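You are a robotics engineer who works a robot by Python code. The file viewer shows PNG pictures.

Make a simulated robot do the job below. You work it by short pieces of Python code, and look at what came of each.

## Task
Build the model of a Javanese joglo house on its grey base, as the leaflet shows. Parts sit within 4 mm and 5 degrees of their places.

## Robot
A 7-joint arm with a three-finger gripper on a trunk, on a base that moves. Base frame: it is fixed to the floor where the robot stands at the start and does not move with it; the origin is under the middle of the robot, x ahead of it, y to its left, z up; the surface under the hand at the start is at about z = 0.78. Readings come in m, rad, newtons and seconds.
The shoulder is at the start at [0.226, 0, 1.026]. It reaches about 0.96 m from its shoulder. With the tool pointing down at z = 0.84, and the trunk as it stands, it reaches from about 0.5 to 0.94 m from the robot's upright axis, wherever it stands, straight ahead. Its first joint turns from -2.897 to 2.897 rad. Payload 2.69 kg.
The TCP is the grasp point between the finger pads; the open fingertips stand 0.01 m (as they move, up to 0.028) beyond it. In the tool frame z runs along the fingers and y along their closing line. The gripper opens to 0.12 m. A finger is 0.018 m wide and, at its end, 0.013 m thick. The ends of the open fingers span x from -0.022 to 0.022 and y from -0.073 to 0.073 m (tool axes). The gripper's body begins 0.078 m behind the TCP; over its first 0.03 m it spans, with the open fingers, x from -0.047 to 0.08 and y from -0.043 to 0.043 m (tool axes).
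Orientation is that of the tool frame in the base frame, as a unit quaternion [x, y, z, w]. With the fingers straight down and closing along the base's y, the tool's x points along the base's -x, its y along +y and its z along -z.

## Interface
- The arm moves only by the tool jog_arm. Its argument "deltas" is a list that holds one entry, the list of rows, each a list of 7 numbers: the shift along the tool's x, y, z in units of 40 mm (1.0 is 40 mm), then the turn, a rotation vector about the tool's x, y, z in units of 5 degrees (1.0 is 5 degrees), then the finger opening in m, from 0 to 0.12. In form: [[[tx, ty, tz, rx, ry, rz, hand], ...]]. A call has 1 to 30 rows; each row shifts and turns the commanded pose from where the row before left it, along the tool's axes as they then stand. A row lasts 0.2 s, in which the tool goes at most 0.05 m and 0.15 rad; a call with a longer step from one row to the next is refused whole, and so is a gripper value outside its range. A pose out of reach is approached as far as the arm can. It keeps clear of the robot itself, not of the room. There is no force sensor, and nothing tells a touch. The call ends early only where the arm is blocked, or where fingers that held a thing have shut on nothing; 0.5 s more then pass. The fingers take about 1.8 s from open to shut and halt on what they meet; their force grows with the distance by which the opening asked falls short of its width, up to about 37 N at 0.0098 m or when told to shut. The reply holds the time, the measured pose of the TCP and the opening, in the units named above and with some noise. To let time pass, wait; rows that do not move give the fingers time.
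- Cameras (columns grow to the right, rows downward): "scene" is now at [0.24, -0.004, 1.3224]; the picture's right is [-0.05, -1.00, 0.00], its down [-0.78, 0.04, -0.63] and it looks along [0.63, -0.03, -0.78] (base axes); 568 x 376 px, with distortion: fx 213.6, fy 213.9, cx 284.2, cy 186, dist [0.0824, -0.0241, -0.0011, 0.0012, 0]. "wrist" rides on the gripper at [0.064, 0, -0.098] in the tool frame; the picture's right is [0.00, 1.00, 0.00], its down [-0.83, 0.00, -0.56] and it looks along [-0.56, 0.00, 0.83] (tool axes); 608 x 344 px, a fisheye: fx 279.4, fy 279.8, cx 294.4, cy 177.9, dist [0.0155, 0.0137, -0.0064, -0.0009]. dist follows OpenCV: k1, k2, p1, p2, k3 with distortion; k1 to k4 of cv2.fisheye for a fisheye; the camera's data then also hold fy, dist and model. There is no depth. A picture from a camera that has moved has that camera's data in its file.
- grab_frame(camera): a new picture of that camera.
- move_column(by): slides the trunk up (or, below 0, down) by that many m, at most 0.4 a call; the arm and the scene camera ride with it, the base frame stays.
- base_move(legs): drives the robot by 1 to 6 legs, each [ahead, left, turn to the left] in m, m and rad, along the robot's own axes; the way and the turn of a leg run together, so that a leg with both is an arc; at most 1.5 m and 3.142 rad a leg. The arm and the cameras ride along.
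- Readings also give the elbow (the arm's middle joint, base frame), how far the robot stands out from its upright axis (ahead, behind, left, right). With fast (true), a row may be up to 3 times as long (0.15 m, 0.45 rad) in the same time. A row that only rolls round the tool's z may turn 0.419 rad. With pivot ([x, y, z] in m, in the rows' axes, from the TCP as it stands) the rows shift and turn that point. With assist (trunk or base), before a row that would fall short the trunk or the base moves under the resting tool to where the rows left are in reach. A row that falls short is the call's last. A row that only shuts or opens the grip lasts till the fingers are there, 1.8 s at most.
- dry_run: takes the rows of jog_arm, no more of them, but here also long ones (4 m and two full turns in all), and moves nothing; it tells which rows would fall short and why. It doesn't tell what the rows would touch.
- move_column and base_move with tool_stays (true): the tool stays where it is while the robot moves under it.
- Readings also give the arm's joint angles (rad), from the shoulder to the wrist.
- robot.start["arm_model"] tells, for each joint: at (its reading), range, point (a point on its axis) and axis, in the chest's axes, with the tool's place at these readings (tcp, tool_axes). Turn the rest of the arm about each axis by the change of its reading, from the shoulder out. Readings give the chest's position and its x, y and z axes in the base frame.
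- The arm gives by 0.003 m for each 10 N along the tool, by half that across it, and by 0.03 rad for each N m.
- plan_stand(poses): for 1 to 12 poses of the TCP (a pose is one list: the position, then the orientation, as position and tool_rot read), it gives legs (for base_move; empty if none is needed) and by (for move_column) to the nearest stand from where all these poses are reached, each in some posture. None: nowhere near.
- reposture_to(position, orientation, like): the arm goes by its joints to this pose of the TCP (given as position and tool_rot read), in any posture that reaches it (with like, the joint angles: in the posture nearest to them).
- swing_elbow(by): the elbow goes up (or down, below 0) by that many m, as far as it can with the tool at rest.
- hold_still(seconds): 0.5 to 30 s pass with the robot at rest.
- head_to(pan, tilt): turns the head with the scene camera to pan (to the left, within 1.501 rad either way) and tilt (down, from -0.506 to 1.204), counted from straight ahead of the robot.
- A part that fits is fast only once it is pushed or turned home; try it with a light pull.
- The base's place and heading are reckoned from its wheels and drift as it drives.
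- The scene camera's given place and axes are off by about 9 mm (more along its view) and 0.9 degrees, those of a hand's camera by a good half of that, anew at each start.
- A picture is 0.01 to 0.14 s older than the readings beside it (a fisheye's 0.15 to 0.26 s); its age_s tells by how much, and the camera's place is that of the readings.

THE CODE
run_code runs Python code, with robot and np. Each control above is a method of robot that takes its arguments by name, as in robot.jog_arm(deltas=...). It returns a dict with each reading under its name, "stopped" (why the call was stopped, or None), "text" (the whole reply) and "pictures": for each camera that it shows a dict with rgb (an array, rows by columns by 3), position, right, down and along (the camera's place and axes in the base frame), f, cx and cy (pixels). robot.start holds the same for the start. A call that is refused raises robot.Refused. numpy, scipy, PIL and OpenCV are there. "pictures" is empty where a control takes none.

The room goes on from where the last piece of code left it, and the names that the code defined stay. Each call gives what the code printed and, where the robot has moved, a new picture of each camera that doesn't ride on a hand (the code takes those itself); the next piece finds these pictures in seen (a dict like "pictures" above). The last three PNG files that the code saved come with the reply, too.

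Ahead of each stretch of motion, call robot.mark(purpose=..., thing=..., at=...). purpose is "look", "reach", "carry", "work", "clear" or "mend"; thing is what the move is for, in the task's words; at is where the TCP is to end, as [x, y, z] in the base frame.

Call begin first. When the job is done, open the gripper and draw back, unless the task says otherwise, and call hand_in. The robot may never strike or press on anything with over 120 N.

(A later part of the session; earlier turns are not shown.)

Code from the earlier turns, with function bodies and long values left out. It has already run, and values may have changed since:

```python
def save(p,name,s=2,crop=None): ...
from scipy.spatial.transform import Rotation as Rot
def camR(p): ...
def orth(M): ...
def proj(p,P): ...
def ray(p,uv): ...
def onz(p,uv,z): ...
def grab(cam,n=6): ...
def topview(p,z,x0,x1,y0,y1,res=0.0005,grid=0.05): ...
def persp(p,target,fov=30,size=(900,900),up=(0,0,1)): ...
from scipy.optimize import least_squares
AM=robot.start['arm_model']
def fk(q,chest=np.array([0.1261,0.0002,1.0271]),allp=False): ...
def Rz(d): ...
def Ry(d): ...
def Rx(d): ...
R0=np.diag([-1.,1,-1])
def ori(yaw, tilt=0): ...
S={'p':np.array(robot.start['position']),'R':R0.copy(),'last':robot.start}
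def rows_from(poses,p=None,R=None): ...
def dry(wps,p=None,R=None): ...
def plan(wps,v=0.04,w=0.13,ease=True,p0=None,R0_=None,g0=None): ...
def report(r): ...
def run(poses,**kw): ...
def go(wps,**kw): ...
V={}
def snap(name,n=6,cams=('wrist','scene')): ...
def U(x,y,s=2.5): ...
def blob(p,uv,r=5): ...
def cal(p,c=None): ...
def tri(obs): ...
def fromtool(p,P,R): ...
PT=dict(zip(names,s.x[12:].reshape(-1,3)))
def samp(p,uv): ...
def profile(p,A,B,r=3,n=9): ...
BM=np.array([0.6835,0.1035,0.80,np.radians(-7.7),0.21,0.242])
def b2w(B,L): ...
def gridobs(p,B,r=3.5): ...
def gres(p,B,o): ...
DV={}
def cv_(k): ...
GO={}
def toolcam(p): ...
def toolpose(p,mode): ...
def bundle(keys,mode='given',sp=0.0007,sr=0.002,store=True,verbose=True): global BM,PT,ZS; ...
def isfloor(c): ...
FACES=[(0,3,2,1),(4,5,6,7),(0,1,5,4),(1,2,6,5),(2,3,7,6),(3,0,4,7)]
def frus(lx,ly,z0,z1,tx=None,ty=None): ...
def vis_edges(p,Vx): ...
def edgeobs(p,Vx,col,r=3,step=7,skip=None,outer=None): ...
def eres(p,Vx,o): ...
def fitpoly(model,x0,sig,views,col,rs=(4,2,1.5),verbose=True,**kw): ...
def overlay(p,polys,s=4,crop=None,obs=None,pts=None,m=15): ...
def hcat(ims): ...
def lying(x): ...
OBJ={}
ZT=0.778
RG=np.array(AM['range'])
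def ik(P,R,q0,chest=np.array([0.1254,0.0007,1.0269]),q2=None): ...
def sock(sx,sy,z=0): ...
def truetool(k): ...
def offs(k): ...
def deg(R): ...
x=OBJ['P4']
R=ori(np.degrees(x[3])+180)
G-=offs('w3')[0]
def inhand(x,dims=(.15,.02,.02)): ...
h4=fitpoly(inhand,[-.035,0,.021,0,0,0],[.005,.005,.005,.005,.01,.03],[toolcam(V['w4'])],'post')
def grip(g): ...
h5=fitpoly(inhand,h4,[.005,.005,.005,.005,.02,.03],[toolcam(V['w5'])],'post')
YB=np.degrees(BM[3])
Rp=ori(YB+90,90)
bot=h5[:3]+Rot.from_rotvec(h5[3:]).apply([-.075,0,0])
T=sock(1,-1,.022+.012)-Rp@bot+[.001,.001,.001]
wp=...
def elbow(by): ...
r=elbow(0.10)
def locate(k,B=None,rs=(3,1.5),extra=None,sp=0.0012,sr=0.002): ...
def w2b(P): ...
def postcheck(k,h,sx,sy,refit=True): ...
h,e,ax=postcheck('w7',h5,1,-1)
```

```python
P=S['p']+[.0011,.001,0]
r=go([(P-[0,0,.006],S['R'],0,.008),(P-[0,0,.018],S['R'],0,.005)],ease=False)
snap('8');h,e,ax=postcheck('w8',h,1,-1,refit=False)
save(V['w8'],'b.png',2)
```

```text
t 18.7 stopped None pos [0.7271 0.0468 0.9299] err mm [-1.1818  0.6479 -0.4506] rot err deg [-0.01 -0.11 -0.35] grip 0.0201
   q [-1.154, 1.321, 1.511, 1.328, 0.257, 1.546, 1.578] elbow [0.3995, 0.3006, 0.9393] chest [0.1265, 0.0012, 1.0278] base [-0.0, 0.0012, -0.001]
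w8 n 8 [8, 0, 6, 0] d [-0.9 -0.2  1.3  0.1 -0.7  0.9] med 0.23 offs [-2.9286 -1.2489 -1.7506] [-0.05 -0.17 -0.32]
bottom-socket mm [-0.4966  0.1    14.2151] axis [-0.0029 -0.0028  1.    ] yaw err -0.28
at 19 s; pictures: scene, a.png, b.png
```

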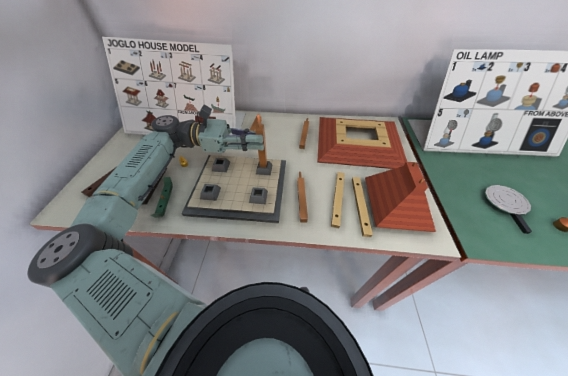

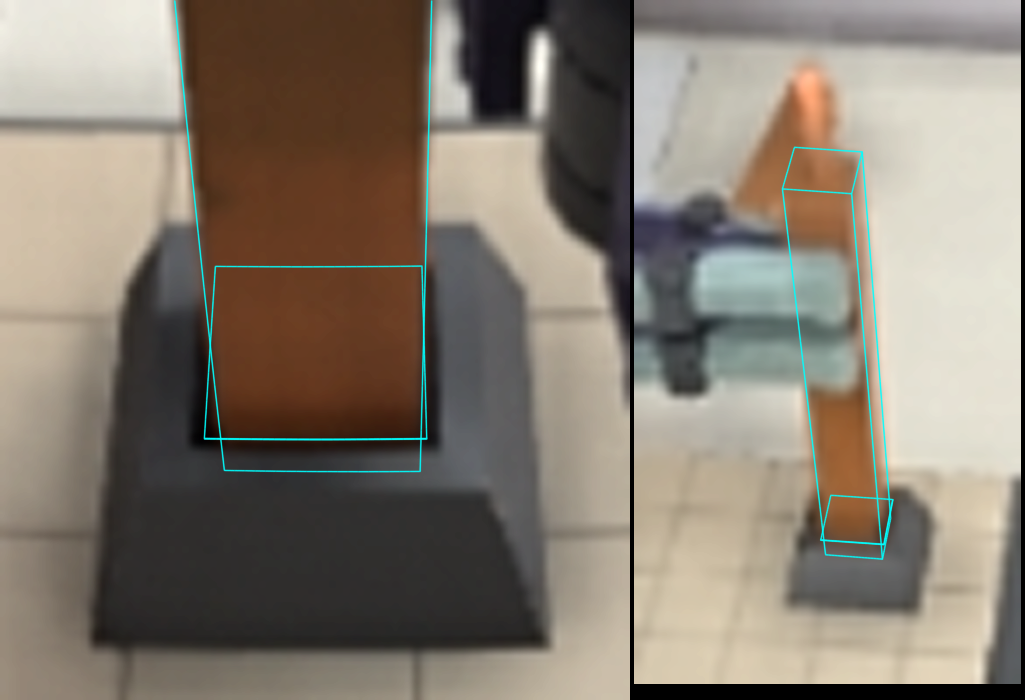

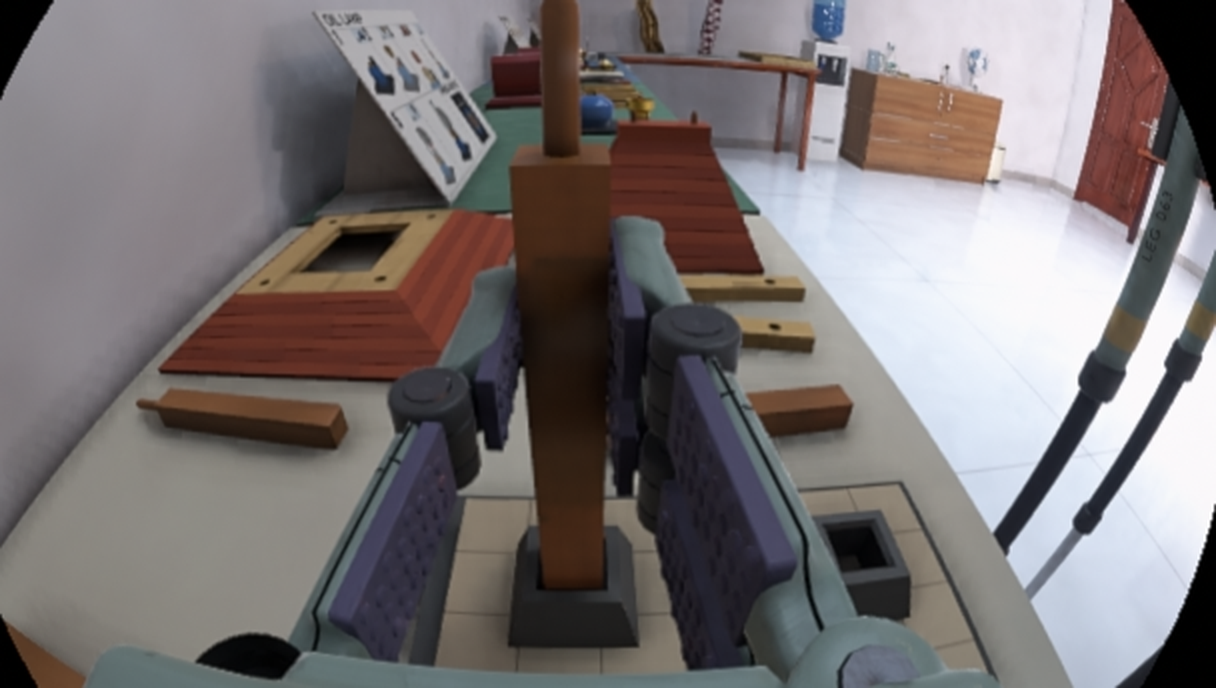

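```python
P=S['p']+[.0005,0,-.0172]
robot.mark(purpose='work',thing='press post home in far right socket',at=list(P))
r=go([(P,S['R'],0,.005)],ease=False)
snap('9');h2,e,ax=postcheck('w9',h,1,-1)
```

```text
t 19.8 stopped None pos [0.7275 0.0464 0.9181] err mm [-1.2818  0.2479  4.9494] rot err deg [-0.47 -0.2  -0.47] grip 0.0201
   q [-1.147, 1.3, 1.518, 1.307, 0.269, 1.557, 1.593] elbow [0.4012, 0.3018, 0.933] chest [0.1267, -0.001, 1.0275] base [-0.0, 0.0012, -0.001]
w9 n 9 [10, 0, 7, 0] d [-0.5  1.   1.3 -1.  -0.1  0.1] med 0.25 offs [-2.6164 -0.3405  2.6687] [-0.35 -0.12 -0.29]
fit [-0.0331 -0.0001  0.0196  0.0007 -0.0018  0.0005] sd [0.001  0.0001 0.0003 0.005  0.0058 0.0008] [(45, 0.09)]
bottom-socket mm [0.3023 0.4185 1.5384] axis [-0.0029  0.0044  1.    ] yaw err -0.25
at 20 s; pictures: scene, a.png
```

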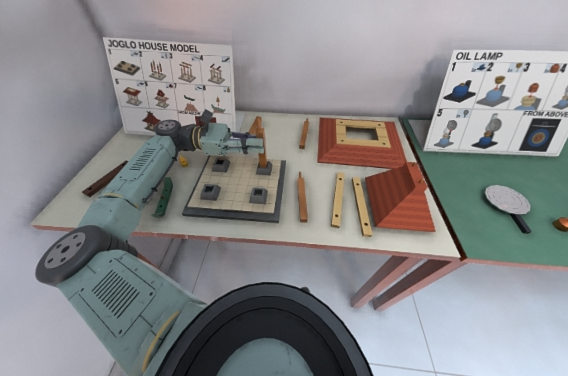

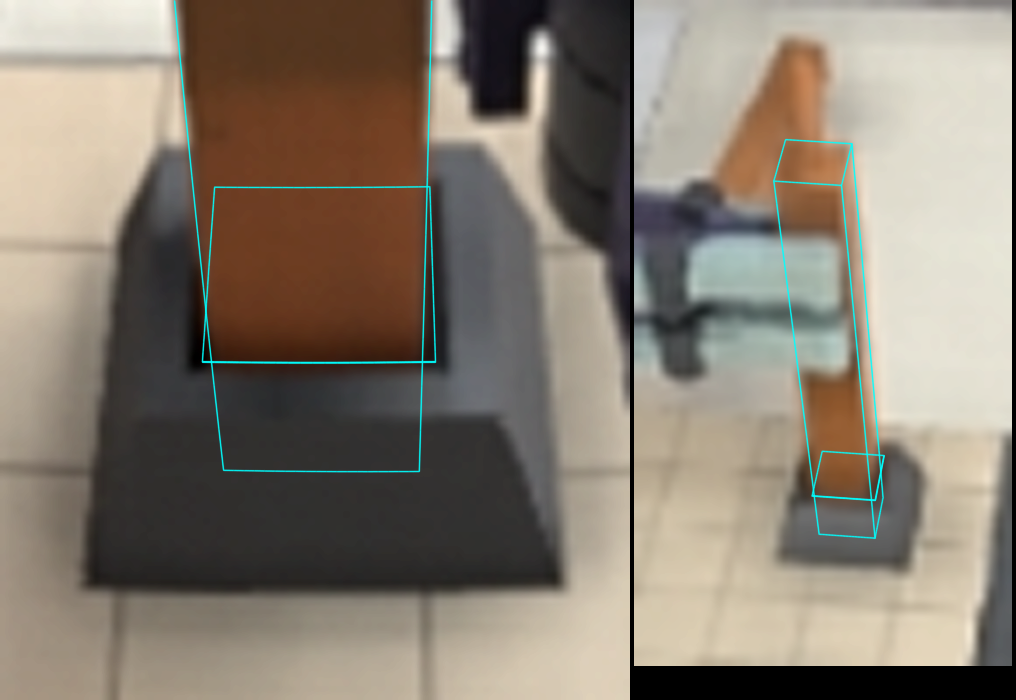

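```python
P=S['p']+[0,0,.0065]
robot.mark(purpose='work',thing='light pull on the post',at=list(P))
r=go([(P,S['R'],0,.004)],ease=False)
snap('10');h2,e,ax=postcheck('w10',h,1,-1)
save(hcat([V[k]['rgb'][200:344,220:360] for k in ['w8','w9','w10']]),'b.png',3.5)
```

```text
t 21.0 stopped None pos [0.7283 0.0462 0.9192] err mm [-0.4818  0.0479 -0.4506] rot err deg [-0.01 -0.11 -0.23] grip 0.0201
   q [-1.15, 1.304, 1.513, 1.316, 0.272, 1.553, 1.587] elbow [0.3993, 0.3043, 0.9337] chest [0.1267, -0.0005, 1.0275] base [-0.0, 0.0012, -0.001]
w10 n 9 [8, 0, 7, 0] d [ 0.8  1.5  1.  -1.1  1.   0.7] med 0.47 offs [-2.7684 -0.744  -2.2122] [-0.08 -0.14 -0.25]
fit [-0.0331 -0.0001  0.0196  0.0007 -0.0023  0.0004] sd [0.001  0.0001 0.0003 0.005  0.0059 0.0008] [(47, 0.12)]
bottom-socket mm [0.1938 0.5221 3.0633] axis [-0.0032 -0.0009  1.    ] yaw err -0.21
at 21 s; pictures: scene, a.png, b.png
```

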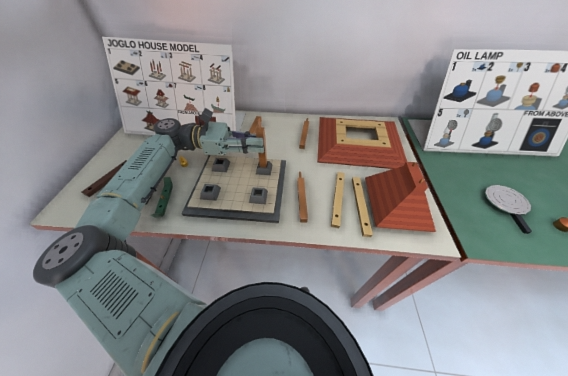

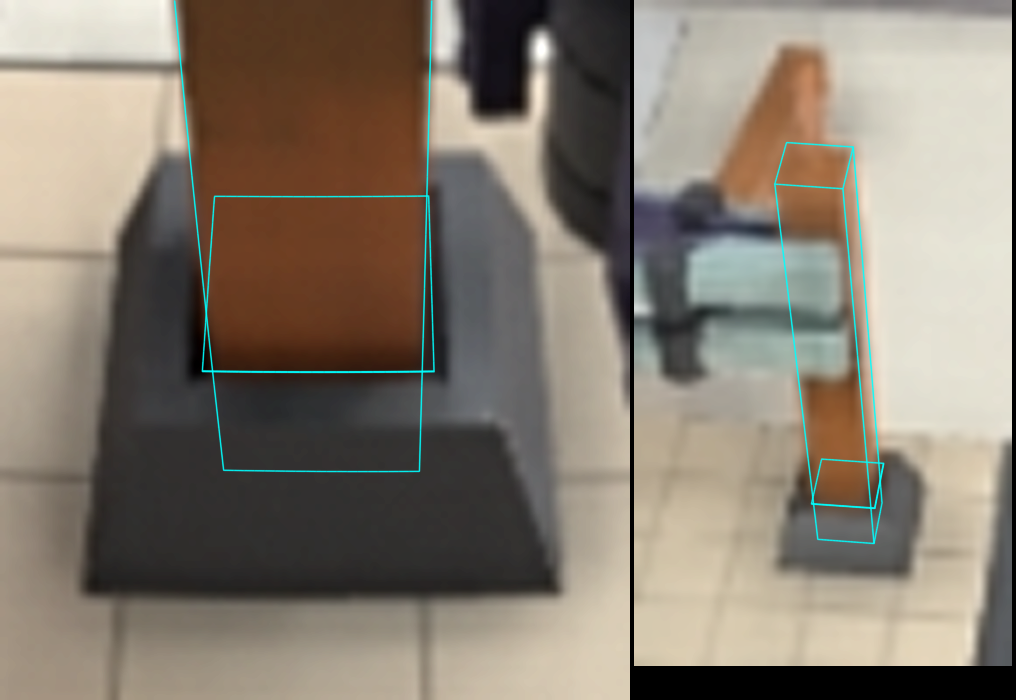

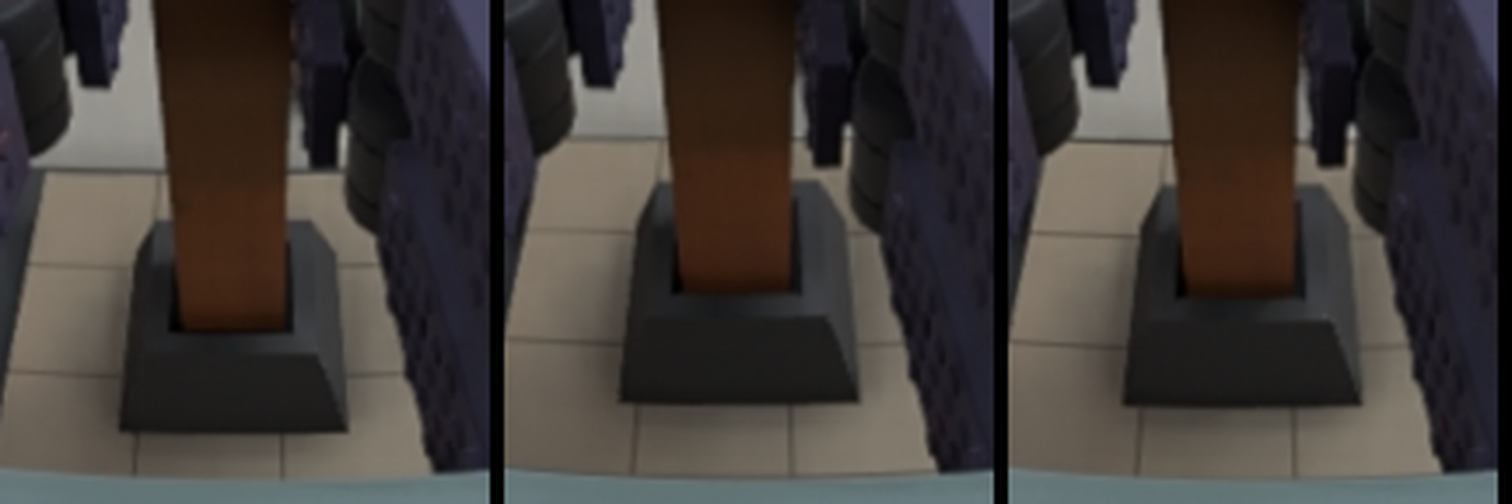

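```python
CH=np.array([0.1258,0.0005,1.0272])
AX=np.array(AM['axis']);AX/=np.linalg.norm(AX,axis=1)[:,None];APT=np.array(AM['point']);AAT=np.array(AM['at']);ATA=orth(np.array(AM['tool_axes']).T)
def fkj(q):
    R=np.eye(3);t=np.zeros(3);pts=[];axs=[];Rs=Rot.from_rotvec(AX*(q-AAT)[:,None]).as_matrix()
    for i in range(7):
        pts.append(R@APT[i]+t+CH);axs.append(R@AX[i]);t=t+R@(APT[i]-Rs[i]@APT[i]);R=R@Rs[i]
    P=R@AM['tcp']+t+CH;pts=np.array(pts);axs=np.array(axs)
    return P,R@ATA,np.vstack([np.cross(axs,P-pts).T,axs.T]),pts
def simq(poses,q,Wt=np.ones(7),k=0,qh=None,kl=0,ml=.3,sub=3):
    q=np.array(q,float);out=[]
    for P,R,g in poses:
        for j in range(sub):
            p,r,J,_=fkj(q);e=np.r_[P-p,Rot.from_matrix(R@r.T).as_rotvec()]/(sub-j)
            Jp=(J*Wt).T@np.linalg.inv((J*Wt)@J.T+1e-5*np.eye(6))
            z=k*((AAT if qh is None else qh)-q)+kl*(np.maximum(RG[:,0]+ml-q,0)-np.maximum(q-RG[:,1]+ml,0))
            q=q+Jp@e+(np.eye(7)-Jp@J)@z/sub
        out.append(q.copy())
    return np.array(out)
D=[(AAT,plan([(V['w1']['cp'],V['w1']['cR'],.12)],p0=V['w0']['cp'],R0_=R0,g0=.12),V['w1']['q'])]
for a,b in [('w1','w2'),('w2','w3'),('w3','w4'),('w7','w8')]:
    D.append((V[a]['q'],plan([(V[b]['cp'],V[b]['cR'],.12)],p0=V[a]['cp'],R0_=V[a]['cR'],g0=.12),V[b]['q']))
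D.append((V['w5']['q'],plan(wp,p0=V['w5']['cp'],R0_=V['w5']['cR'],g0=0),V['w6']['q']))
for kw in [{},{'k':.02},{'k':.02,'qh':RG.mean(1)},{'kl':.3}]:
    print(kw)
    for q0,ps,q1 in D: print('  ',(simq(ps,q0,**kw)[-1]-q1).round(2))
```

```text
{}
   [ 0.12 -0.2  -0.12 -0.01  0.11  0.2  -0.11]
   [ 0.    0.01  0.01  0.   -0.   -0.01 -0.  ]
   [-0.   -0.01 -0.02  0.01  0.02  0.01 -0.  ]
   [-0.   -0.   -0.    0.01  0.01 -0.   -0.  ]
   [ 0.   -0.01 -0.01 -0.    0.01 -0.   -0.01]
   [-0.01  0.01  0.02 -0.   -0.01 -0.01  0.01]
{'k': 0.02}
   [ 0.12 -0.2  -0.12 -0.01  0.11  0.2  -0.11]
   [ 0.01 -0.01 -0.01  0.    0.01  0.01 -0.  ]
   [-0.   -0.02 -0.04  0.01  0.04  0.02 -0.  ]
   [-0.   -0.   -0.01  0.01  0.01 -0.   -0.  ]
   [ 0.   -0.01 -0.01 -0.    0.01 -0.   -0.01]
   [-0.01  0.01  0.02 -0.   -0.01 -0.01  0.01]
{'k': 0.02, 'qh': array([0.    , 0.5061, 0.    , 1.3003, 0.    , 0.    , 0.    ])}
   [ 0.14 -0.22 -0.13 -0.01  0.12  0.23 -0.12]
   [ 0.01 -0.02 -0.01  0.    0.02  0.01 -0.  ]
   [-0.    0.    0.01  0.01 -0.01 -0.01  0.  ]
   [-0.    0.    0.    0.01 -0.   -0.   -0.  ]
   [ 0.   -0.02 -0.03 -0.    0.02  0.   -0.02]
   [ 0.02 -0.03 -0.05 -0.    0.04  0.02 -0.03]
{'kl': 0.3}
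   [ 0.04 -0.06 -0.03 -0.01  0.04  0.06 -0.04]
   [-0.01  0.04  0.03  0.   -0.03 -0.05  0.  ]
   [-0.01  0.03  0.06  0.01 -0.06 -0.04  0.01]
   [-0.    0.    0.    0.01  0.   -0.   -0.  ]
   [ 0.   -0.01 -0.01 -0.    0.01 -0.   -0.01]
   [-0.01  0.01  0.02 -0.   -0.01 -0.01  0.01]
at 21 s; pictures: none, as the robot has not moved
```

```python
def surf(Vx,d=0.008):
    o=[]
    for f in FACES:
        a,b,c,e=Vx[list(f)];n=int(np.linalg.norm(b-a)/d)+2;m=int(np.linalg.norm(e-a)/d)+2
        u,v=np.meshgrid(np.linspace(0,1,n),np.linspace(0,1,m));u=u.reshape(-1,1);v=v.reshape(-1,1)
        o.append((a*(1-u)+b*u)*(1-v)+(e*(1-u)+c*u)*v)
    return np.vstack(o)
def standing(sx,sy): return np.vstack([surf(b2w(BM,frus(.02,.02,0,.15)+[sx*.055,sy*.07,0])),surf(b2w(BM,frus(.007,.007,.15,.186)+[sx*.055,sy*.07,0]))])
mroof=lambda x:frus(x[4],x[5],0,x[8],x[6],x[7])@Rz(np.degrees(x[3])).T+x[:3]
c=np.mean([PT[n] for n in PT if n[0]=='R'],0);print(c)
OBJ['LR']=fitpoly(mroof,[c[0],c[1],ZT+.002,-.18,.255,.285,.146,.176,.037],[.01,.01,.003,.1,.02,.02,.002,.002,.002],[cv_(k) for k in ['w0','w1','s3','w8']],'red')
OBJ['UR']=fitpoly(mroof,[.592,-.36,ZT+.005,-.11,.176,.146,.085,.028,.11],[.01,.01,.01,.1,.02,.02,.02,.02,.02],[cv_(k) for k in ['w0','w1','s3','w8']],'red')
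OBJ['DB']=fitpoly(lying,[.73,.505,ZT,-.48,.146,.02,.014],[.01,.01,.0002,.1,.003,.001,.002],[cv_(k) for k in ['w3','w2','s3']],'dark')
OBJ['LB']=np.r_[(PT['LB0']+PT['LB1'])[:2]/2,ZT,np.arctan2(*(PT['LB1']-PT['LB0'])[1::-1]),.196,.02,.014]
OBJ['LA']=np.r_[(PT['LA0']+PT['LA1'])[:2]/2,ZT,np.arctan2(*(PT['LA1']-PT['LA0'])[1::-1]),.196,.02,.014]
ftip=tri([(cv_('w3'),U(995,125)),(cv_('w2'),U(821,342)),(cv_('w4'),U(1394,303))]);print('finial tip',ftip)
lf=[onz(cv_('w2'),U(463,317),ZT),onz(cv_('w2'),U(909,577),ZT),tri([(cv_('w0'),U(1428,820)),(cv_('s3'),U(307,109,3))])];print('leaflet',lf)
OBS={n:surf(lying(OBJ[n])) for n in ['P1','P2','P3','DA','DB','LA','LB']}
OBS['LR']=surf(mroof(OBJ['LR']));OBS['UR']=surf(mroof(OBJ['UR']+[0,0,0,0,0,0,0,0,.015]))
OBS['base']=np.vstack([surf(b2w(BM,frus(.21,.24,-.001,0)),.015)]+[surf(b2w(BM,frus(.048,.048,0,.022,.034,.034)+[a*.055,b*.07,0])) for a in(-1,1) for b in(-1,1)])
OBS['fin']=surf(frus(.02,.02,ZT,ftip[2])+[*ftip[:2],0]);OBS['green']=surf(lying([.635,.315,ZT,.04,.14,.018,.032]))
OBS['leaf']=np.array([lf[0]+(lf[1]-lf[0])*u+(lf[2]-lf[1])*v for u in np.linspace(0,1,25) for v in np.linspace(0,1,25)])
OBS['table']=np.array([b2w(BM,[x,y,ZT-BM[2]]) for x in np.arange(-.165,.4,.015) for y in np.arange(-.7,.5,.015)])
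OBS['FR']=standing(1,-1)
def dseg(X,a,b):
    t=np.clip((X-a)@(b-a)/((b-a)@(b-a)+1e-12),0,1); return np.linalg.norm(X-a-t[:,None]*(b-a),axis=1)
def dbox(X,lo,hi): return np.linalg.norm(np.maximum(np.maximum(np.array(lo)-X,X-np.array(hi)),0),axis=1)
def tipz(g): return np.interp(g,[0,.02,.054,.09,.12],[.028,.0275,.0245,.018,.01])
def check(poses,q0=None,held=None,show=0.045,Q=None):
    Q=simq(poses,S['last']['joint angles'] if q0 is None else q0) if Q is None else Q;best={}
    for i,((P,R,g),q) in enumerate(zip(poses,Q)):
        pts=fkj(q)[3];h=max(g,.018)/2
        for n,X in OBS.items():
            L=(X-P)@R;L2=L.copy();L2[:,1]=abs(L2[:,1])
            d={'upper':dseg(X,pts[1],pts[3])-.07,'elbow':dseg(X,pts[3],pts[3])-.085,'fore':np.minimum(dseg(X,pts[3],pts[4]),dseg(X,pts[4],pts[5]))-.06,'wrist':dseg(X,pts[5],P-R[:,2]*.13)-.05,
               'body':dbox(L,(-.047,-.045,-.14),(.047,.045,-.078)),'cam':dbox(L,(.04,-.025,-.16),(.095,.025,-.085)),
               'fing':np.minimum(dbox(L2,(-.022,h,-.02),(.022,h+.014,tipz(g))),dbox(L2,(-.022,min(h,.02),-.078),(.022,max(h+.022,.04),tipz(g)-.033)))}
            if held is not None: d['held']=np.min([dbox(L,*b) for b in held],0)
            for kk,v in d.items():
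                if v.min()<best.get((n,kk),(9,))[0]: best[(n,kk)]=(round(float(v.min()),3),i)
    m=np.minimum(Q-RG[:,0],RG[:,1]-Q)
    print(len(poses),'rows; qend',Q[-1].round(2),'margin',m.min(0).round(2),'elbow',fkj(Q[-1])[3][3].round(3));print('   ',{'%s-%s'%k:v for k,v in best.items() if v[0]<show})
    return Q[-1]
def dryp(poses):
    n=len(poses); idx=sorted(set(np.linspace(0,n-1,min(n,30)).round().astype(int))); print(dry([poses[i] for i in idx])['text'])
OFF=np.array([-.002,-.001,-.002])
def postgrasp(n,d,t):
    x=OBJ[n];R=ori(np.degrees(x[3])+180,t);c=x[:3]+Rz(np.degrees(x[3]))@[d,0,.01]
    a=np.radians(abs(t)); zt=ZT+.0025+.0275*np.cos(a)+.022*np.sin(a)
    return c-R[:,2]*(zt-c[2])/np.cos(a)-OFF,R
G,R=postgrasp('P1',.035,0);print(G)
P=S['p']-[0,0,.002];z=S['R'][:,2]
wp=[(P-z*.045+[0,0,.01],S['R'],.05),((.655,.03,.965),ori(115,45),.05),(G+[0,0,.09],R,.046)]
ps=plan(wp,p0=P,g0=.05);q=check(ps)
q=check(plan([(G,R,.046)],p0=ps[-1][0],R0_=R,g0=.046),q)
T=sock(-1,-1,.034)-Rp@[-.108,0,.0197]-OFF
wp2=[(G+[0,0,.05],R,0),((.63,-.01,.97),ori(115,55),0),(T+[0,0,.012],Rp,0),(T-[0,0,.034],Rp,0)]
q=check(plan(wp2,p0=G,R0_=R,g0=0),q,held=[((-.11,-.01,.01),(.078,.01,.03))])
```

```text
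[ 0.8833 -0.3299  0.8175]
fit [ 0.8842 -0.3302  0.7802 -0.1802  0.2761  0.3036  0.1455  0.1774  0.0403] sd [0.0002 0.0001 0.0001 0.0007 0.0002 0.0002 0.0019 0.002  0.0007] [(69, 0.05), (48, 0.16), (25, 0.22), (29, 0.16)]
fit [ 0.593  -0.3589  0.7868 -0.1302  0.178   0.1485  0.0697  0.0078  0.1217] sd [0.0001 0.0001 0.0002 0.0013 0.0003 0.0001 0.0006 0.0011 0.0004] [(54, 0.09), (23, 0.14), (24, 0.24), (22, 0.3)]
fit [ 0.7278  0.5073  0.778  -0.485   0.148   0.022   0.0133] sd [0.0002 0.0002 0.0002 0.0012 0.0004 0.0002 0.0004] [(38, 0.05), (6, 0.06), (12, 0.15)]
finial tip [0.7826 0.2964 0.8188]
leaflet [array([0.9083, 0.1378, 0.778 ]), array([0.9652, 0.5599, 0.778 ]), array([1.103 , 0.5269, 1.0476])]
[ 0.6528 -0.0871  0.81  ]
20 rows; qend [-0.58  2.64  2.2   2.    0.52  0.9  -0.61] margin [ 1.28 -0.56  0.37  0.37  2.31  0.37  1.41] elbow [0.401 0.08  1.334]
    {'fin-fore': (0.044, 0), 'FR-body': (0.044, 15), 'FR-fing': (0.0, 6)}
4 rows; qend [-0.44  2.48  2.37  2.04  0.7   0.73 -0.75] margin [ 2.31 -0.45  0.2   0.52  2.16  1.13  2.25] elbow [0.454 0.08  1.297]
    {'P1-fing': (0.012, 3), 'base-fing': (0.027, 3), 'table-fing': (0.007, 3)}
21 rows; qend [-1.48  1.2   1.53  1.7   0.37  1.51  1.48] margin [ 1.22 -0.54  0.25  0.25  2.21  0.49  1.52] elbow [0.292 0.332 0.898]
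    {'P1-fing': (0.007, 0), 'P1-held': (0.005, 0), 'base-wrist': (0.038, 20), 'base-body': (0.041, 20), 'base-fing': (0.043, 0), 'base-held': (0.0, 20), 'green-fore': (0.038, 20), 'table-fing': (0.027, 0), 'table-held': (0.025, 0)}
at 21 s; pictures: none, as the robot has not moved
```

```python
simq.__defaults__=(np.ones(7),0,None,2.0,.3,3)
wp=[(P-z*.05+[0,0,.01],S['R'],.05),((.64,.055,.965),ori(112,50),.05),(G+[0,0,.09],R,.046)]
ps=plan(wp,p0=P,g0=.05);q=check(ps);dryp(ps+[(G,R,.046)])
```

```text
20 rows; qend [-0.84  1.89  1.48  2.    1.24  1.51 -1.13] margin [1.21 0.08 1.03 0.34 1.62 0.35 1.41] elbow [0.48  0.23  1.144]
    {'fin-fore': (0.043, 0), 'FR-body': (0.043, 16), 'FR-fing': (0.017, 0)}
every row is in reach
at 21 s; pictures: scene
```

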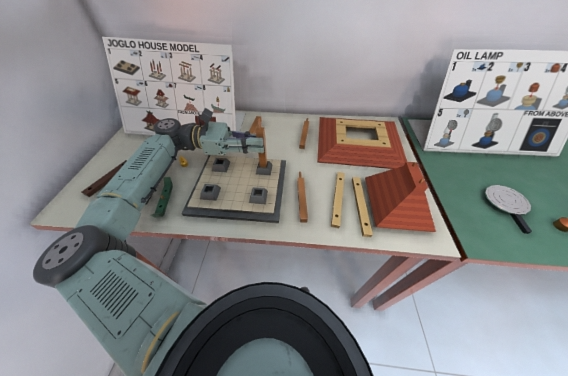

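```python
robot.mark(purpose='clear',thing='post in far right socket',at=list(P))
r=run([(P,S['R'],0),(P,S['R'],.05)])
robot.mark(purpose='reach',thing='near post',at=list(G))
r=run(ps)
snap('11');locate('w11',extra=[(lying(OBJ['P1']),'post')])
save(overlay(cv_('w11'),[lying(OBJ['P1']),lying(OBJ['LA']),lying(OBJ['LB']),b2w(BM,frus(.02,.02,0,.15)+[.055,-.07,0])],2.5,crop=(0,0,608,344)),'a.png',1)
```

```text
t 21.9 stopped None pos [0.7281 0.0456 0.9166] err mm [-0.6818 -0.5521 -1.0506] rot err deg [ 0.05 -0.18 -0.18] grip 0.05
   q [-1.15, 1.302, 1.515, 1.314, 0.274, 1.553, 1.588] elbow [0.3998, 0.3054, 0.9334] chest [0.1267, -0.0005, 1.0275] base [-0.0, 0.0012, -0.001]
t 27.5 stopped None pos [ 0.6514 -0.0873  0.8999] err mm [-1.3705 -0.1607 -0.1   ] rot err deg [ 0.11 -0.23 -0.22] grip 0.0473
   q [-0.848, 1.96, 1.522, 2.005, 1.201, 1.452, -1.105] elbow [0.4738, 0.224, 1.1604] chest [0.1267, -0.0005, 1.027] base [-0.0, 0.0012, -0.001]
w11 n 46 [11, 9, 2, 0, 23] d [ 1.5  1.1 -0.3 -1.4  0.7  0.7] med 0.34 offs [-3.0766 -1.1167 -0.9771] [ 0.04 -0.21 -0.21]
at 28 s; pictures: scene, a.png
```

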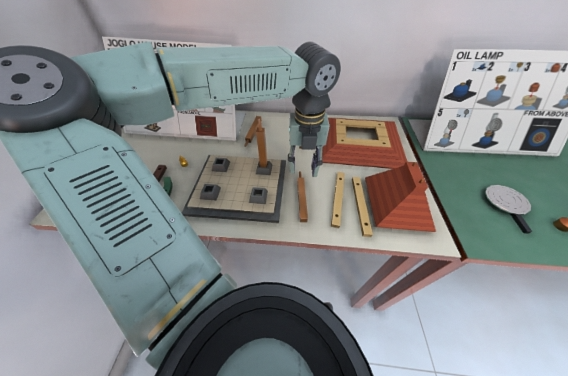

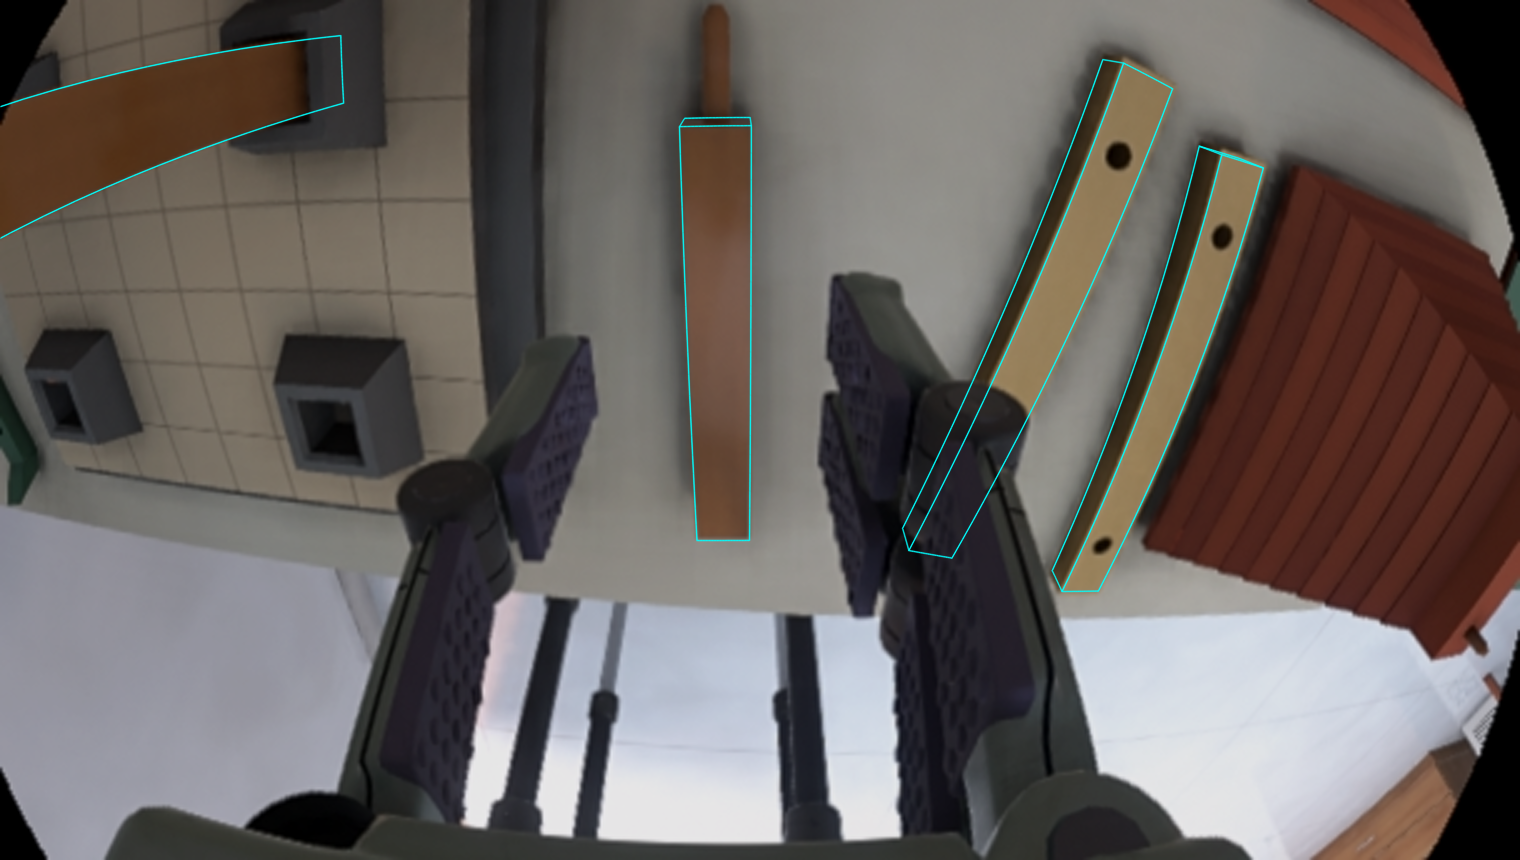

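```python
del OBS['P1']
OFF=np.array([-.0025,-.001,-.0015])
for t in [0,-15]:
    G,R=postgrasp('P1',.04,t);q1=check(plan([(G,R,.046)]))
    x=OBJ['P1'];bot=R.T@(x[:3]+Rz(np.degrees(x[3]))@[-.075,0,.01]-G-OFF);Rp=ori(YB+90,90+t)
    T=sock(-1,-1,.034)-Rp@bot-OFF
    for mid in [ori(115,55+t),ori(150,70+t),ori(95,25+t)]:
        wp2=[(G+[0,0,.05],R,0),((.63,-.02,.975),mid,0),(T+[0,0,.012],Rp,0),(T-[0,0,.034],Rp,0)]
        q=check(plan(wp2,p0=G,R0_=R,g0=0),q1)
```

```text
4 rows; qend [-0.81  1.8   1.67  2.02  1.41  1.39 -1.16] margin [2.03 0.27 0.9  0.54 1.45 0.53 1.85] elbow [0.495 0.23  1.104]
    {'base-fing': (0.026, 3), 'table-fing': (0.006, 3)}
21 rows; qend [-1.36  0.83  1.11  1.7   0.7   1.71  1.14] margin [1.4  0.31 0.94 0.25 1.46 0.3  1.86] elbow [0.315 0.264 0.796]
    {'base-fore': (0.039, 20), 'base-wrist': (0.044, 20), 'base-fing': (0.042, 0), 'green-fore': (0.008, 20), 'table-fore': (0.025, 20), 'table-fing': (0.026, 0)}
23 rows; qend [-1.44  1.    1.31  1.7   0.55  1.61  1.28] margin [ 1.03  0.29  0.94 -0.11  0.75  0.4   1.72] elbow [0.3   0.3   0.839]
    {'base-wrist': (0.044, 22), 'base-fing': (0.042, 0), 'green-fore': (0.024, 22), 'table-fing': (0.026, 0)}
24 rows; qend [-1.34  0.8   1.06  1.7   0.72  1.73  1.11] margin [1.52 0.31 0.94 0.47 1.5  0.28 1.86] elbow [0.318 0.257 0.789]
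    {'base-fore': (0.036, 23), 'base-wrist': (0.044, 23), 'base-fing': (0.042, 0), 'green-fore': (0.005, 23), 'table-fore': (0.021, 23), 'table-fing': (0.026, 0)}
4 rows; qend [-0.7   1.75  1.68  1.78  1.19  1.57 -1.  ] margin [2.04 0.28 0.88 0.6  1.64 0.44 1.9 ] elbow [0.519 0.203 1.088]
    {'base-fing': (0.025, 3), 'table-fing': (0.006, 3), 'FR-fore': (0.021, 3)}
21 rows; qend [-1.34  0.96  1.07  1.75  0.81  1.74  1.09] margin [1.48 0.33 0.92 0.34 1.59 0.26 1.91] elbow [0.325 0.29  0.834]
    {'base-fing': (0.041, 0), 'table-fing': (0.026, 0), 'FR-fore': (0.037, 0)}
23 rows; qend [-1.39  1.04  1.17  1.75  0.75  1.68  1.15] margin [ 1.2   0.29  0.92 -0.02  1.07  0.33  1.85] elbow [0.316 0.306 0.856]
    {'base-fing': (0.041, 0), 'table-fing': (0.026, 0), 'FR-fore': (0.038, 0)}
24 rows; qend [-1.35  0.97  1.09  1.75  0.8   1.73  1.1 ] margin [1.52 0.32 0.92 0.54 1.68 0.27 1.9 ] elbow [0.324 0.292 0.836]
    {'base-fing': (0.041, 0), 'table-fing': (0.027, 0), 'FR-fore': (0.038, 0)}
at 28 s; pictures: none, as the robot has not moved
```

```python
def h0_of(n,G,R):
    x=OBJ[n];c=R.T@(x[:3]+[0,0,.01]-G-OFF);Rh=R.T@ori(np.degrees(x[3])+180);return np.r_[c,Rot.from_matrix(Rh).as_rotvec()]
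def posttarget(h,sx,sy,z):
    Rh=Rot.from_rotvec(h[3:]).as_matrix();Rp=ori(YB+90,90)@Rh.T
    return sock(sx,sy,z)-Rp@(h[:3]+Rh@[-.075,0,0])-OFF,Rp
t=-13;G,R=postgrasp('P1',.04,t)
robot.mark(purpose='reach',thing='near post',at=list(G))
r=run(plan([(G-R[:,2]*.035,R,.046),(G,R,.046,.02)])+[(G,R,.046),(G,R,0)])
snap('12',cams=('wrist',));h0=h0_of('P1',G,R);print(h0)
h=fitpoly(inhand,h0,[.003,.003,.003,.005,.005,.02],[toolcam(V['w12'])],'post')
if 0.018<r['gripper_width']<0.022:
    T,Rp=posttarget(h,-1,-1,.033)
    ps=plan([(G+[0,0,.05],R,0),((.625,-.02,.975),ori(115,55+t),0),(T+[0,0,.012],Rp,0),(T,Rp,0,.015)]);check(ps,held=[((-.11,-.01,-.02),(.078,.01,.05))]);dryp(ps)
    robot.mark(purpose='carry',thing='post to near right socket',at=list(T-[0,0,.033]))
    r=run(ps);snap('13');h,e,ax=postcheck('w13',h,-1,-1);save(V['w13'],'b.png',2)
```

```text
t 30.0 stopped None pos [ 0.6643 -0.0852  0.813 ] err mm [ 0.4671  2.3212 -0.7441] rot err deg [-0.04 -0.26 -0.23] grip 0.0196
   q [-0.726, 1.756, 1.676, 1.82, 1.225, 1.543, -1.018] elbow [0.5114, 0.2082, 1.0872] chest [0.1267, -0.0005, 1.0275] base [-0.0, 0.0012, -0.001]
[-0.039  -0.      0.0338 -0.      0.2269  0.    ]
fit [-0.0401 -0.0003  0.0333 -0.002   0.2358  0.0051] sd [0.0002 0.0001 0.0003 0.0046 0.0025 0.0008] [(49, 0.13)]
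21 rows; qend [-1.32  0.99  1.02  1.75  0.76  1.72  1.03] margin [1.47 0.33 0.93 0.32 1.58 0.28 1.97] elbow [0.334 0.294 0.845]
    {'base-fing': (0.041, 0), 'base-held': (0.016, 20), 'table-fing': (0.026, 0), 'table-held': (0.0, 0), 'FR-fore': (0.041, 0)}
every row is in reach
t 34.7 stopped None pos [0.619  0.0645 0.9628] err mm [-0.9883  0.0916  0.2271] rot err deg [-0.2  -0.24 -0.2 ] grip 0.0196
   q [-1.311, 0.984, 1.019, 1.749, 0.759, 1.73, 1.031] elbow [0.336, 0.2906, 0.8451] chest [0.1267, -0.0005, 1.0275] base [-0.0, 0.0012, -0.001]
w13 n 15 [5, 0, 2, 0] d [ 1.6 -0.6  1.3  0.5  1.  -1.9] med 0.3 offs [-1.8575 -2.025  -1.3088] [-0.17 -0.1  -0.33]
fit [-0.0403 -0.0003  0.0335 -0.0027  0.2292  0.0039] sd [0.0007 0.0001 0.0004 0.0049 0.0051 0.0011] [(47, 0.13)]
bottom-socket mm [ 0.6137 -0.9874 33.012 ] axis [-0.0014 -0.0039  1.    ] yaw err -0.37
at 35 s; pictures: scene, a.png, b.png
```

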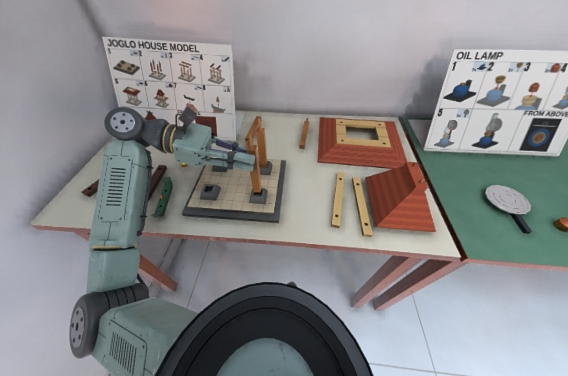

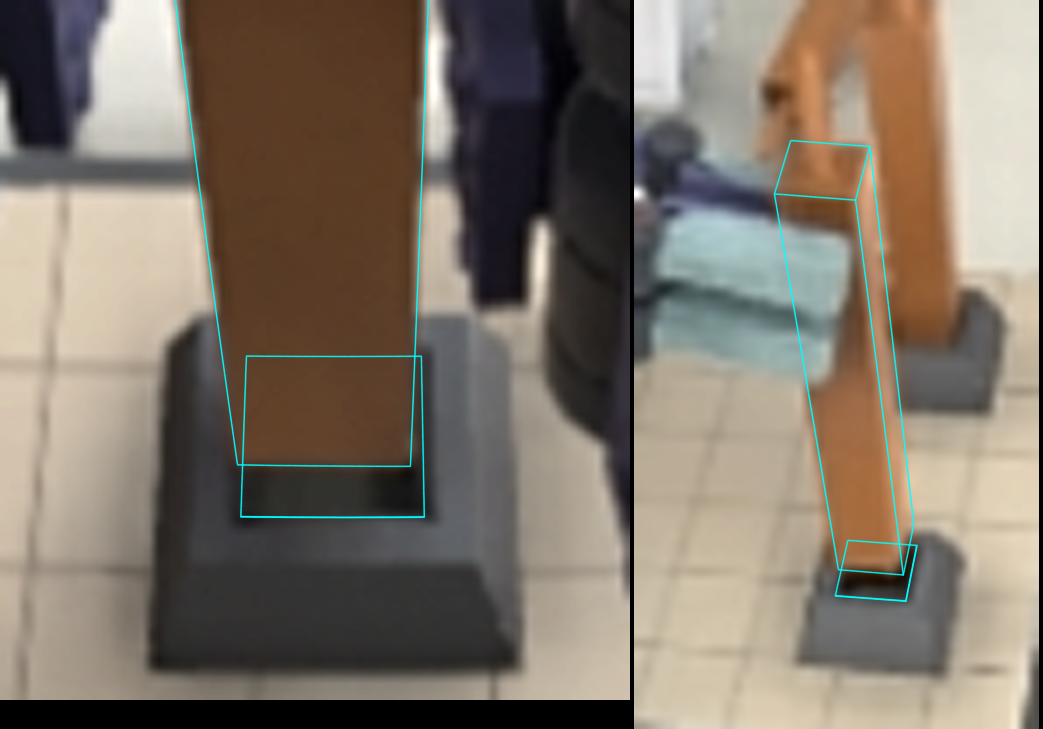

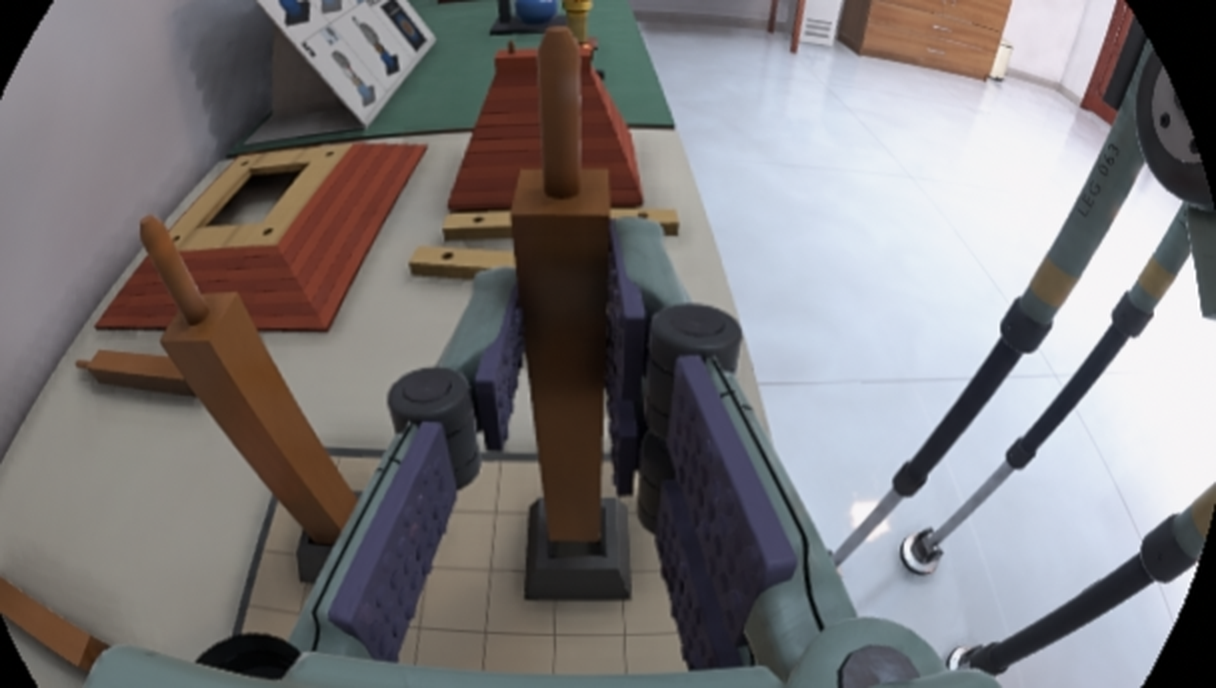

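```python
def insert_post(k,h,sx,sy,press=0.0005):
    P,R=truetool(k);o,dR=offs(k);Rh=Rot.from_rotvec(h[3:]).as_matrix();Rt=ori(YB+90,90)@Rh.T;b=h[:3]+Rh@[-.075,0,0]
    f=lambda z:(sock(sx,sy,z)-Rt@b-o,dR.T@Rt,0)
    return run([f(z) for z in [.028,.024,.020,.015,.009,.003,-press]])
r=insert_post('w13',h,-1,-1)
snap('14');h2,e,ax=postcheck('w14',h,-1,-1)
OBS['NR']=standing(-1,-1)
zh=Rz(YB)@[0,1,0]
for t in [-18,-24]:
    G,R=postgrasp('P3',.042,t);print(G)
    wp=[(S['p']+zh*.04+[0,0,.008],S['R'],.05),((.76,.115,.94),ori(40,40),.05),(G-R[:,2]*.07,R,.046),(G,R,.046)]
    ps=plan(wp,g0=.05);q=check(ps);dryp(ps)
```

```text
t 36.3 stopped None pos [0.619  0.0647 0.9297] err mm [-0.3911 -1.1894  0.7327] rot err deg [-0.15 -0.31 -0.05] grip 0.0196
   q [-1.339, 0.923, 1.054, 1.749, 0.812, 1.747, 1.075] elbow [0.3236, 0.2843, 0.8243] chest [0.1266, -0.0005, 1.0276] base [-0.0, 0.0012, -0.001]
w14 n 19 [5, 0, 1, 0] d [ 0.2  0.7  0.9 -1.2  1.9 -2.6] med 0.71 offs [-1.4807 -1.96    0.6646] [-0.24 -0.15 -0.18]
fit [-0.0407 -0.0003  0.034  -0.0026  0.2268  0.0027] sd [0.0004 0.0001 0.0003 0.0049 0.0057 0.0009] [(38, 0.1)]
bottom-socket mm [ 0.4607 -0.3575  0.9358] axis [-0.0001 -0.0013  1.    ] yaw err 0.17
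[0.9194 0.0839 0.815 ]
22 rows; qend [-0.76  1.68  1.7   1.21  1.48  1.18  2.95] margin [ 1.51  0.21  0.61  0.75  1.39 -0.06  0.05] elbow [0.509 0.223 1.063]
    {'P3-fing': (0.011, 21), 'leaf-body': (0.02, 21), 'leaf-fing': (0.005, 21), 'table-fing': (0.006, 21), 'FR-fing': (0.029, 5), 'NR-fing': (0.018, 0)}
every row is in reach
[0.9159 0.0848 0.8161]
23 rows; qend [-0.84  1.69  1.71  1.34  1.52  1.05  2.89] margin [ 1.51  0.21  0.63  0.77  1.34 -0.06  0.12] elbow [0.49  0.245 1.066]
    {'P3-fing': (0.011, 22), 'leaf-body': (0.032, 22), 'leaf-fing': (0.005, 22), 'table-fing': (0.006, 22), 'FR-fing': (0.029, 5), 'NR-fing': (0.018, 0)}
every row is in reach
at 36 s; pictures: scene, a.png
```

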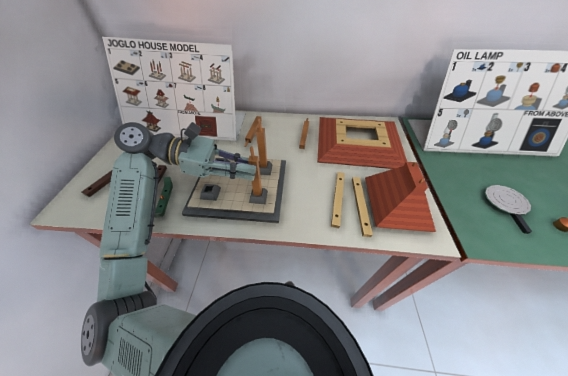

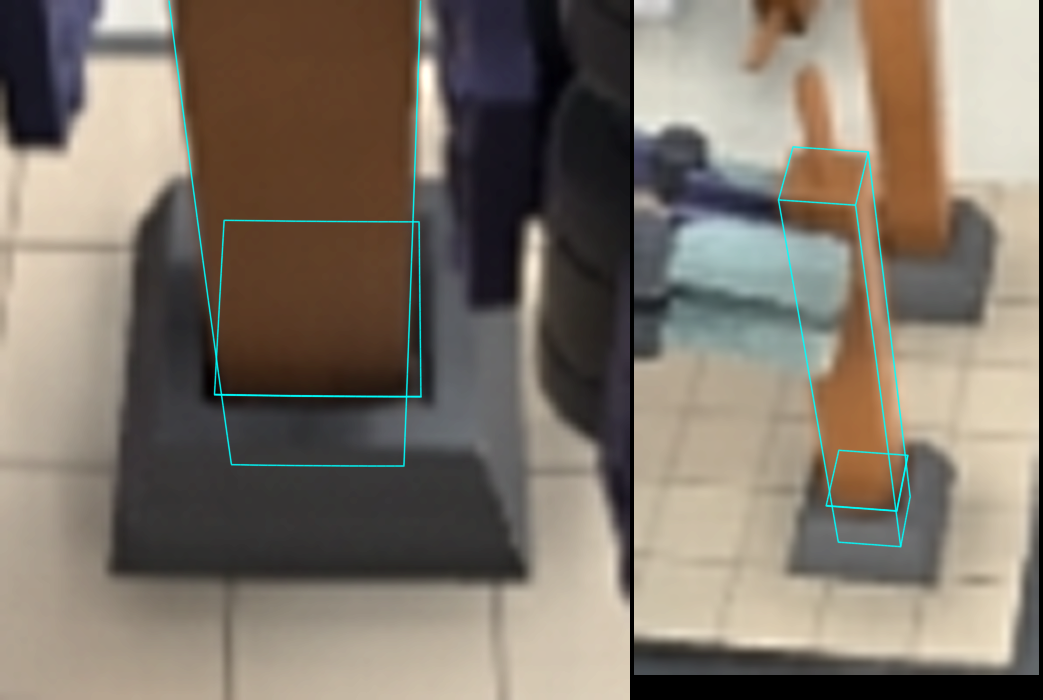

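```python
lf[2]=lf[1]+[.14,-.021,.27]
OBS['leaf']=np.array([lf[0]+(lf[1]-lf[0])*u+(lf[2]-lf[1])*v for u in np.linspace(0,1,25) for v in np.linspace(0,1,40)])
t=-21;G,R=postgrasp('P3',.044,t)
wp=[(S['p']+zh*.04+[0,0,.008],S['R']@Ry(-8),.05),((.75,.115,.94),ori(55,25),.044),(G-R[:,2]*.08,R,.037)]
ps=plan(wp,g0=.05);q=check(ps);dryp(ps+[(G,R,.037)]);check(plan([(G,R,.037)],p0=ps[-1][0],R0_=R,g0=.037),q)
robot.mark(purpose='clear',thing='post in near right socket',at=list(S['p']))
r=run([(S['p']+[0,0,.001],S['R'],.05)][:0]+[(S['p'],S['R'],.05)])
robot.mark(purpose='reach',thing='far post',at=list(G))
r=run(ps)
snap('15')
x=fitpoly(lying,OBJ['P3'],[.01,.01,.003,.1,.0002,.0001,.0001],[cv_('w15')],'post');print(OBJ['P3'],offs('w15')[0])
save(overlay(cv_('w15'),[lying(OBJ['P3']),lying(OBJ['P2'])],2.5,crop=(0,0,608,344),pts=OBS['leaf'][:80]),'a.png',1)
```

```text
20 rows; qend [-0.9   1.74  1.55  1.39  1.5   1.26  2.89] margin [1.51 0.33 0.99 0.86 1.36 0.16 0.11] elbow [0.475 0.256 1.088]
    {'leaf-fing': (0.033, 19), 'FR-fing': (0.033, 5), 'NR-fing': (0.017, 0)}
every row is in reach
4 rows; qend [-0.82  1.63  1.62  1.29  1.58  1.18  2.91] margin [1.98 0.45 0.94 1.19 1.28 0.76 0.09] elbow [0.498 0.238 1.046]
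    {'P3-fing': (0.007, 3), 'leaf-body': (0.029, 3), 'leaf-fing': (0.012, 3), 'table-fing': (0.006, 3)}
t 37.3 stopped None pos [0.6192 0.0662 0.9283] err mm [-0.1911  0.3106 -0.6673] rot err deg [-0.03 -0.2  -0.04] grip 0.0498
   q [-1.339, 0.922, 1.056, 1.749, 0.815, 1.749, 1.077] elbow [0.322, 0.2837, 0.8249] chest [0.1267, -0.0005, 1.0275] base [-0.0, 0.0012, -0.001]
t 41.8 stopped None pos [0.888  0.0927 0.8911] err mm [-0.0548  0.4404  0.856 ] rot err deg [-0.14 -0.15 -0.2 ] grip 0.0379
   q [-0.897, 1.688, 1.492, 1.391, 1.557, 1.311, 2.892] elbow [0.4759, 0.2579, 1.0702] chest [0.1267, -0.0005, 1.027] base [-0.0, 0.0012, -0.001]
fit [0.9688 0.0699 0.777  2.8762 0.1498 0.0201 0.0199] sd [0.0005 0.0002 0.0007 0.001  0.0002 0.0001 0.0001] [(38, 0.11)]
[0.9655 0.07   0.7779 2.8814 0.1499 0.0198 0.02  ] [ 0.001   0.0005 -0.0007]
at 42 s; pictures: scene, a.png
```

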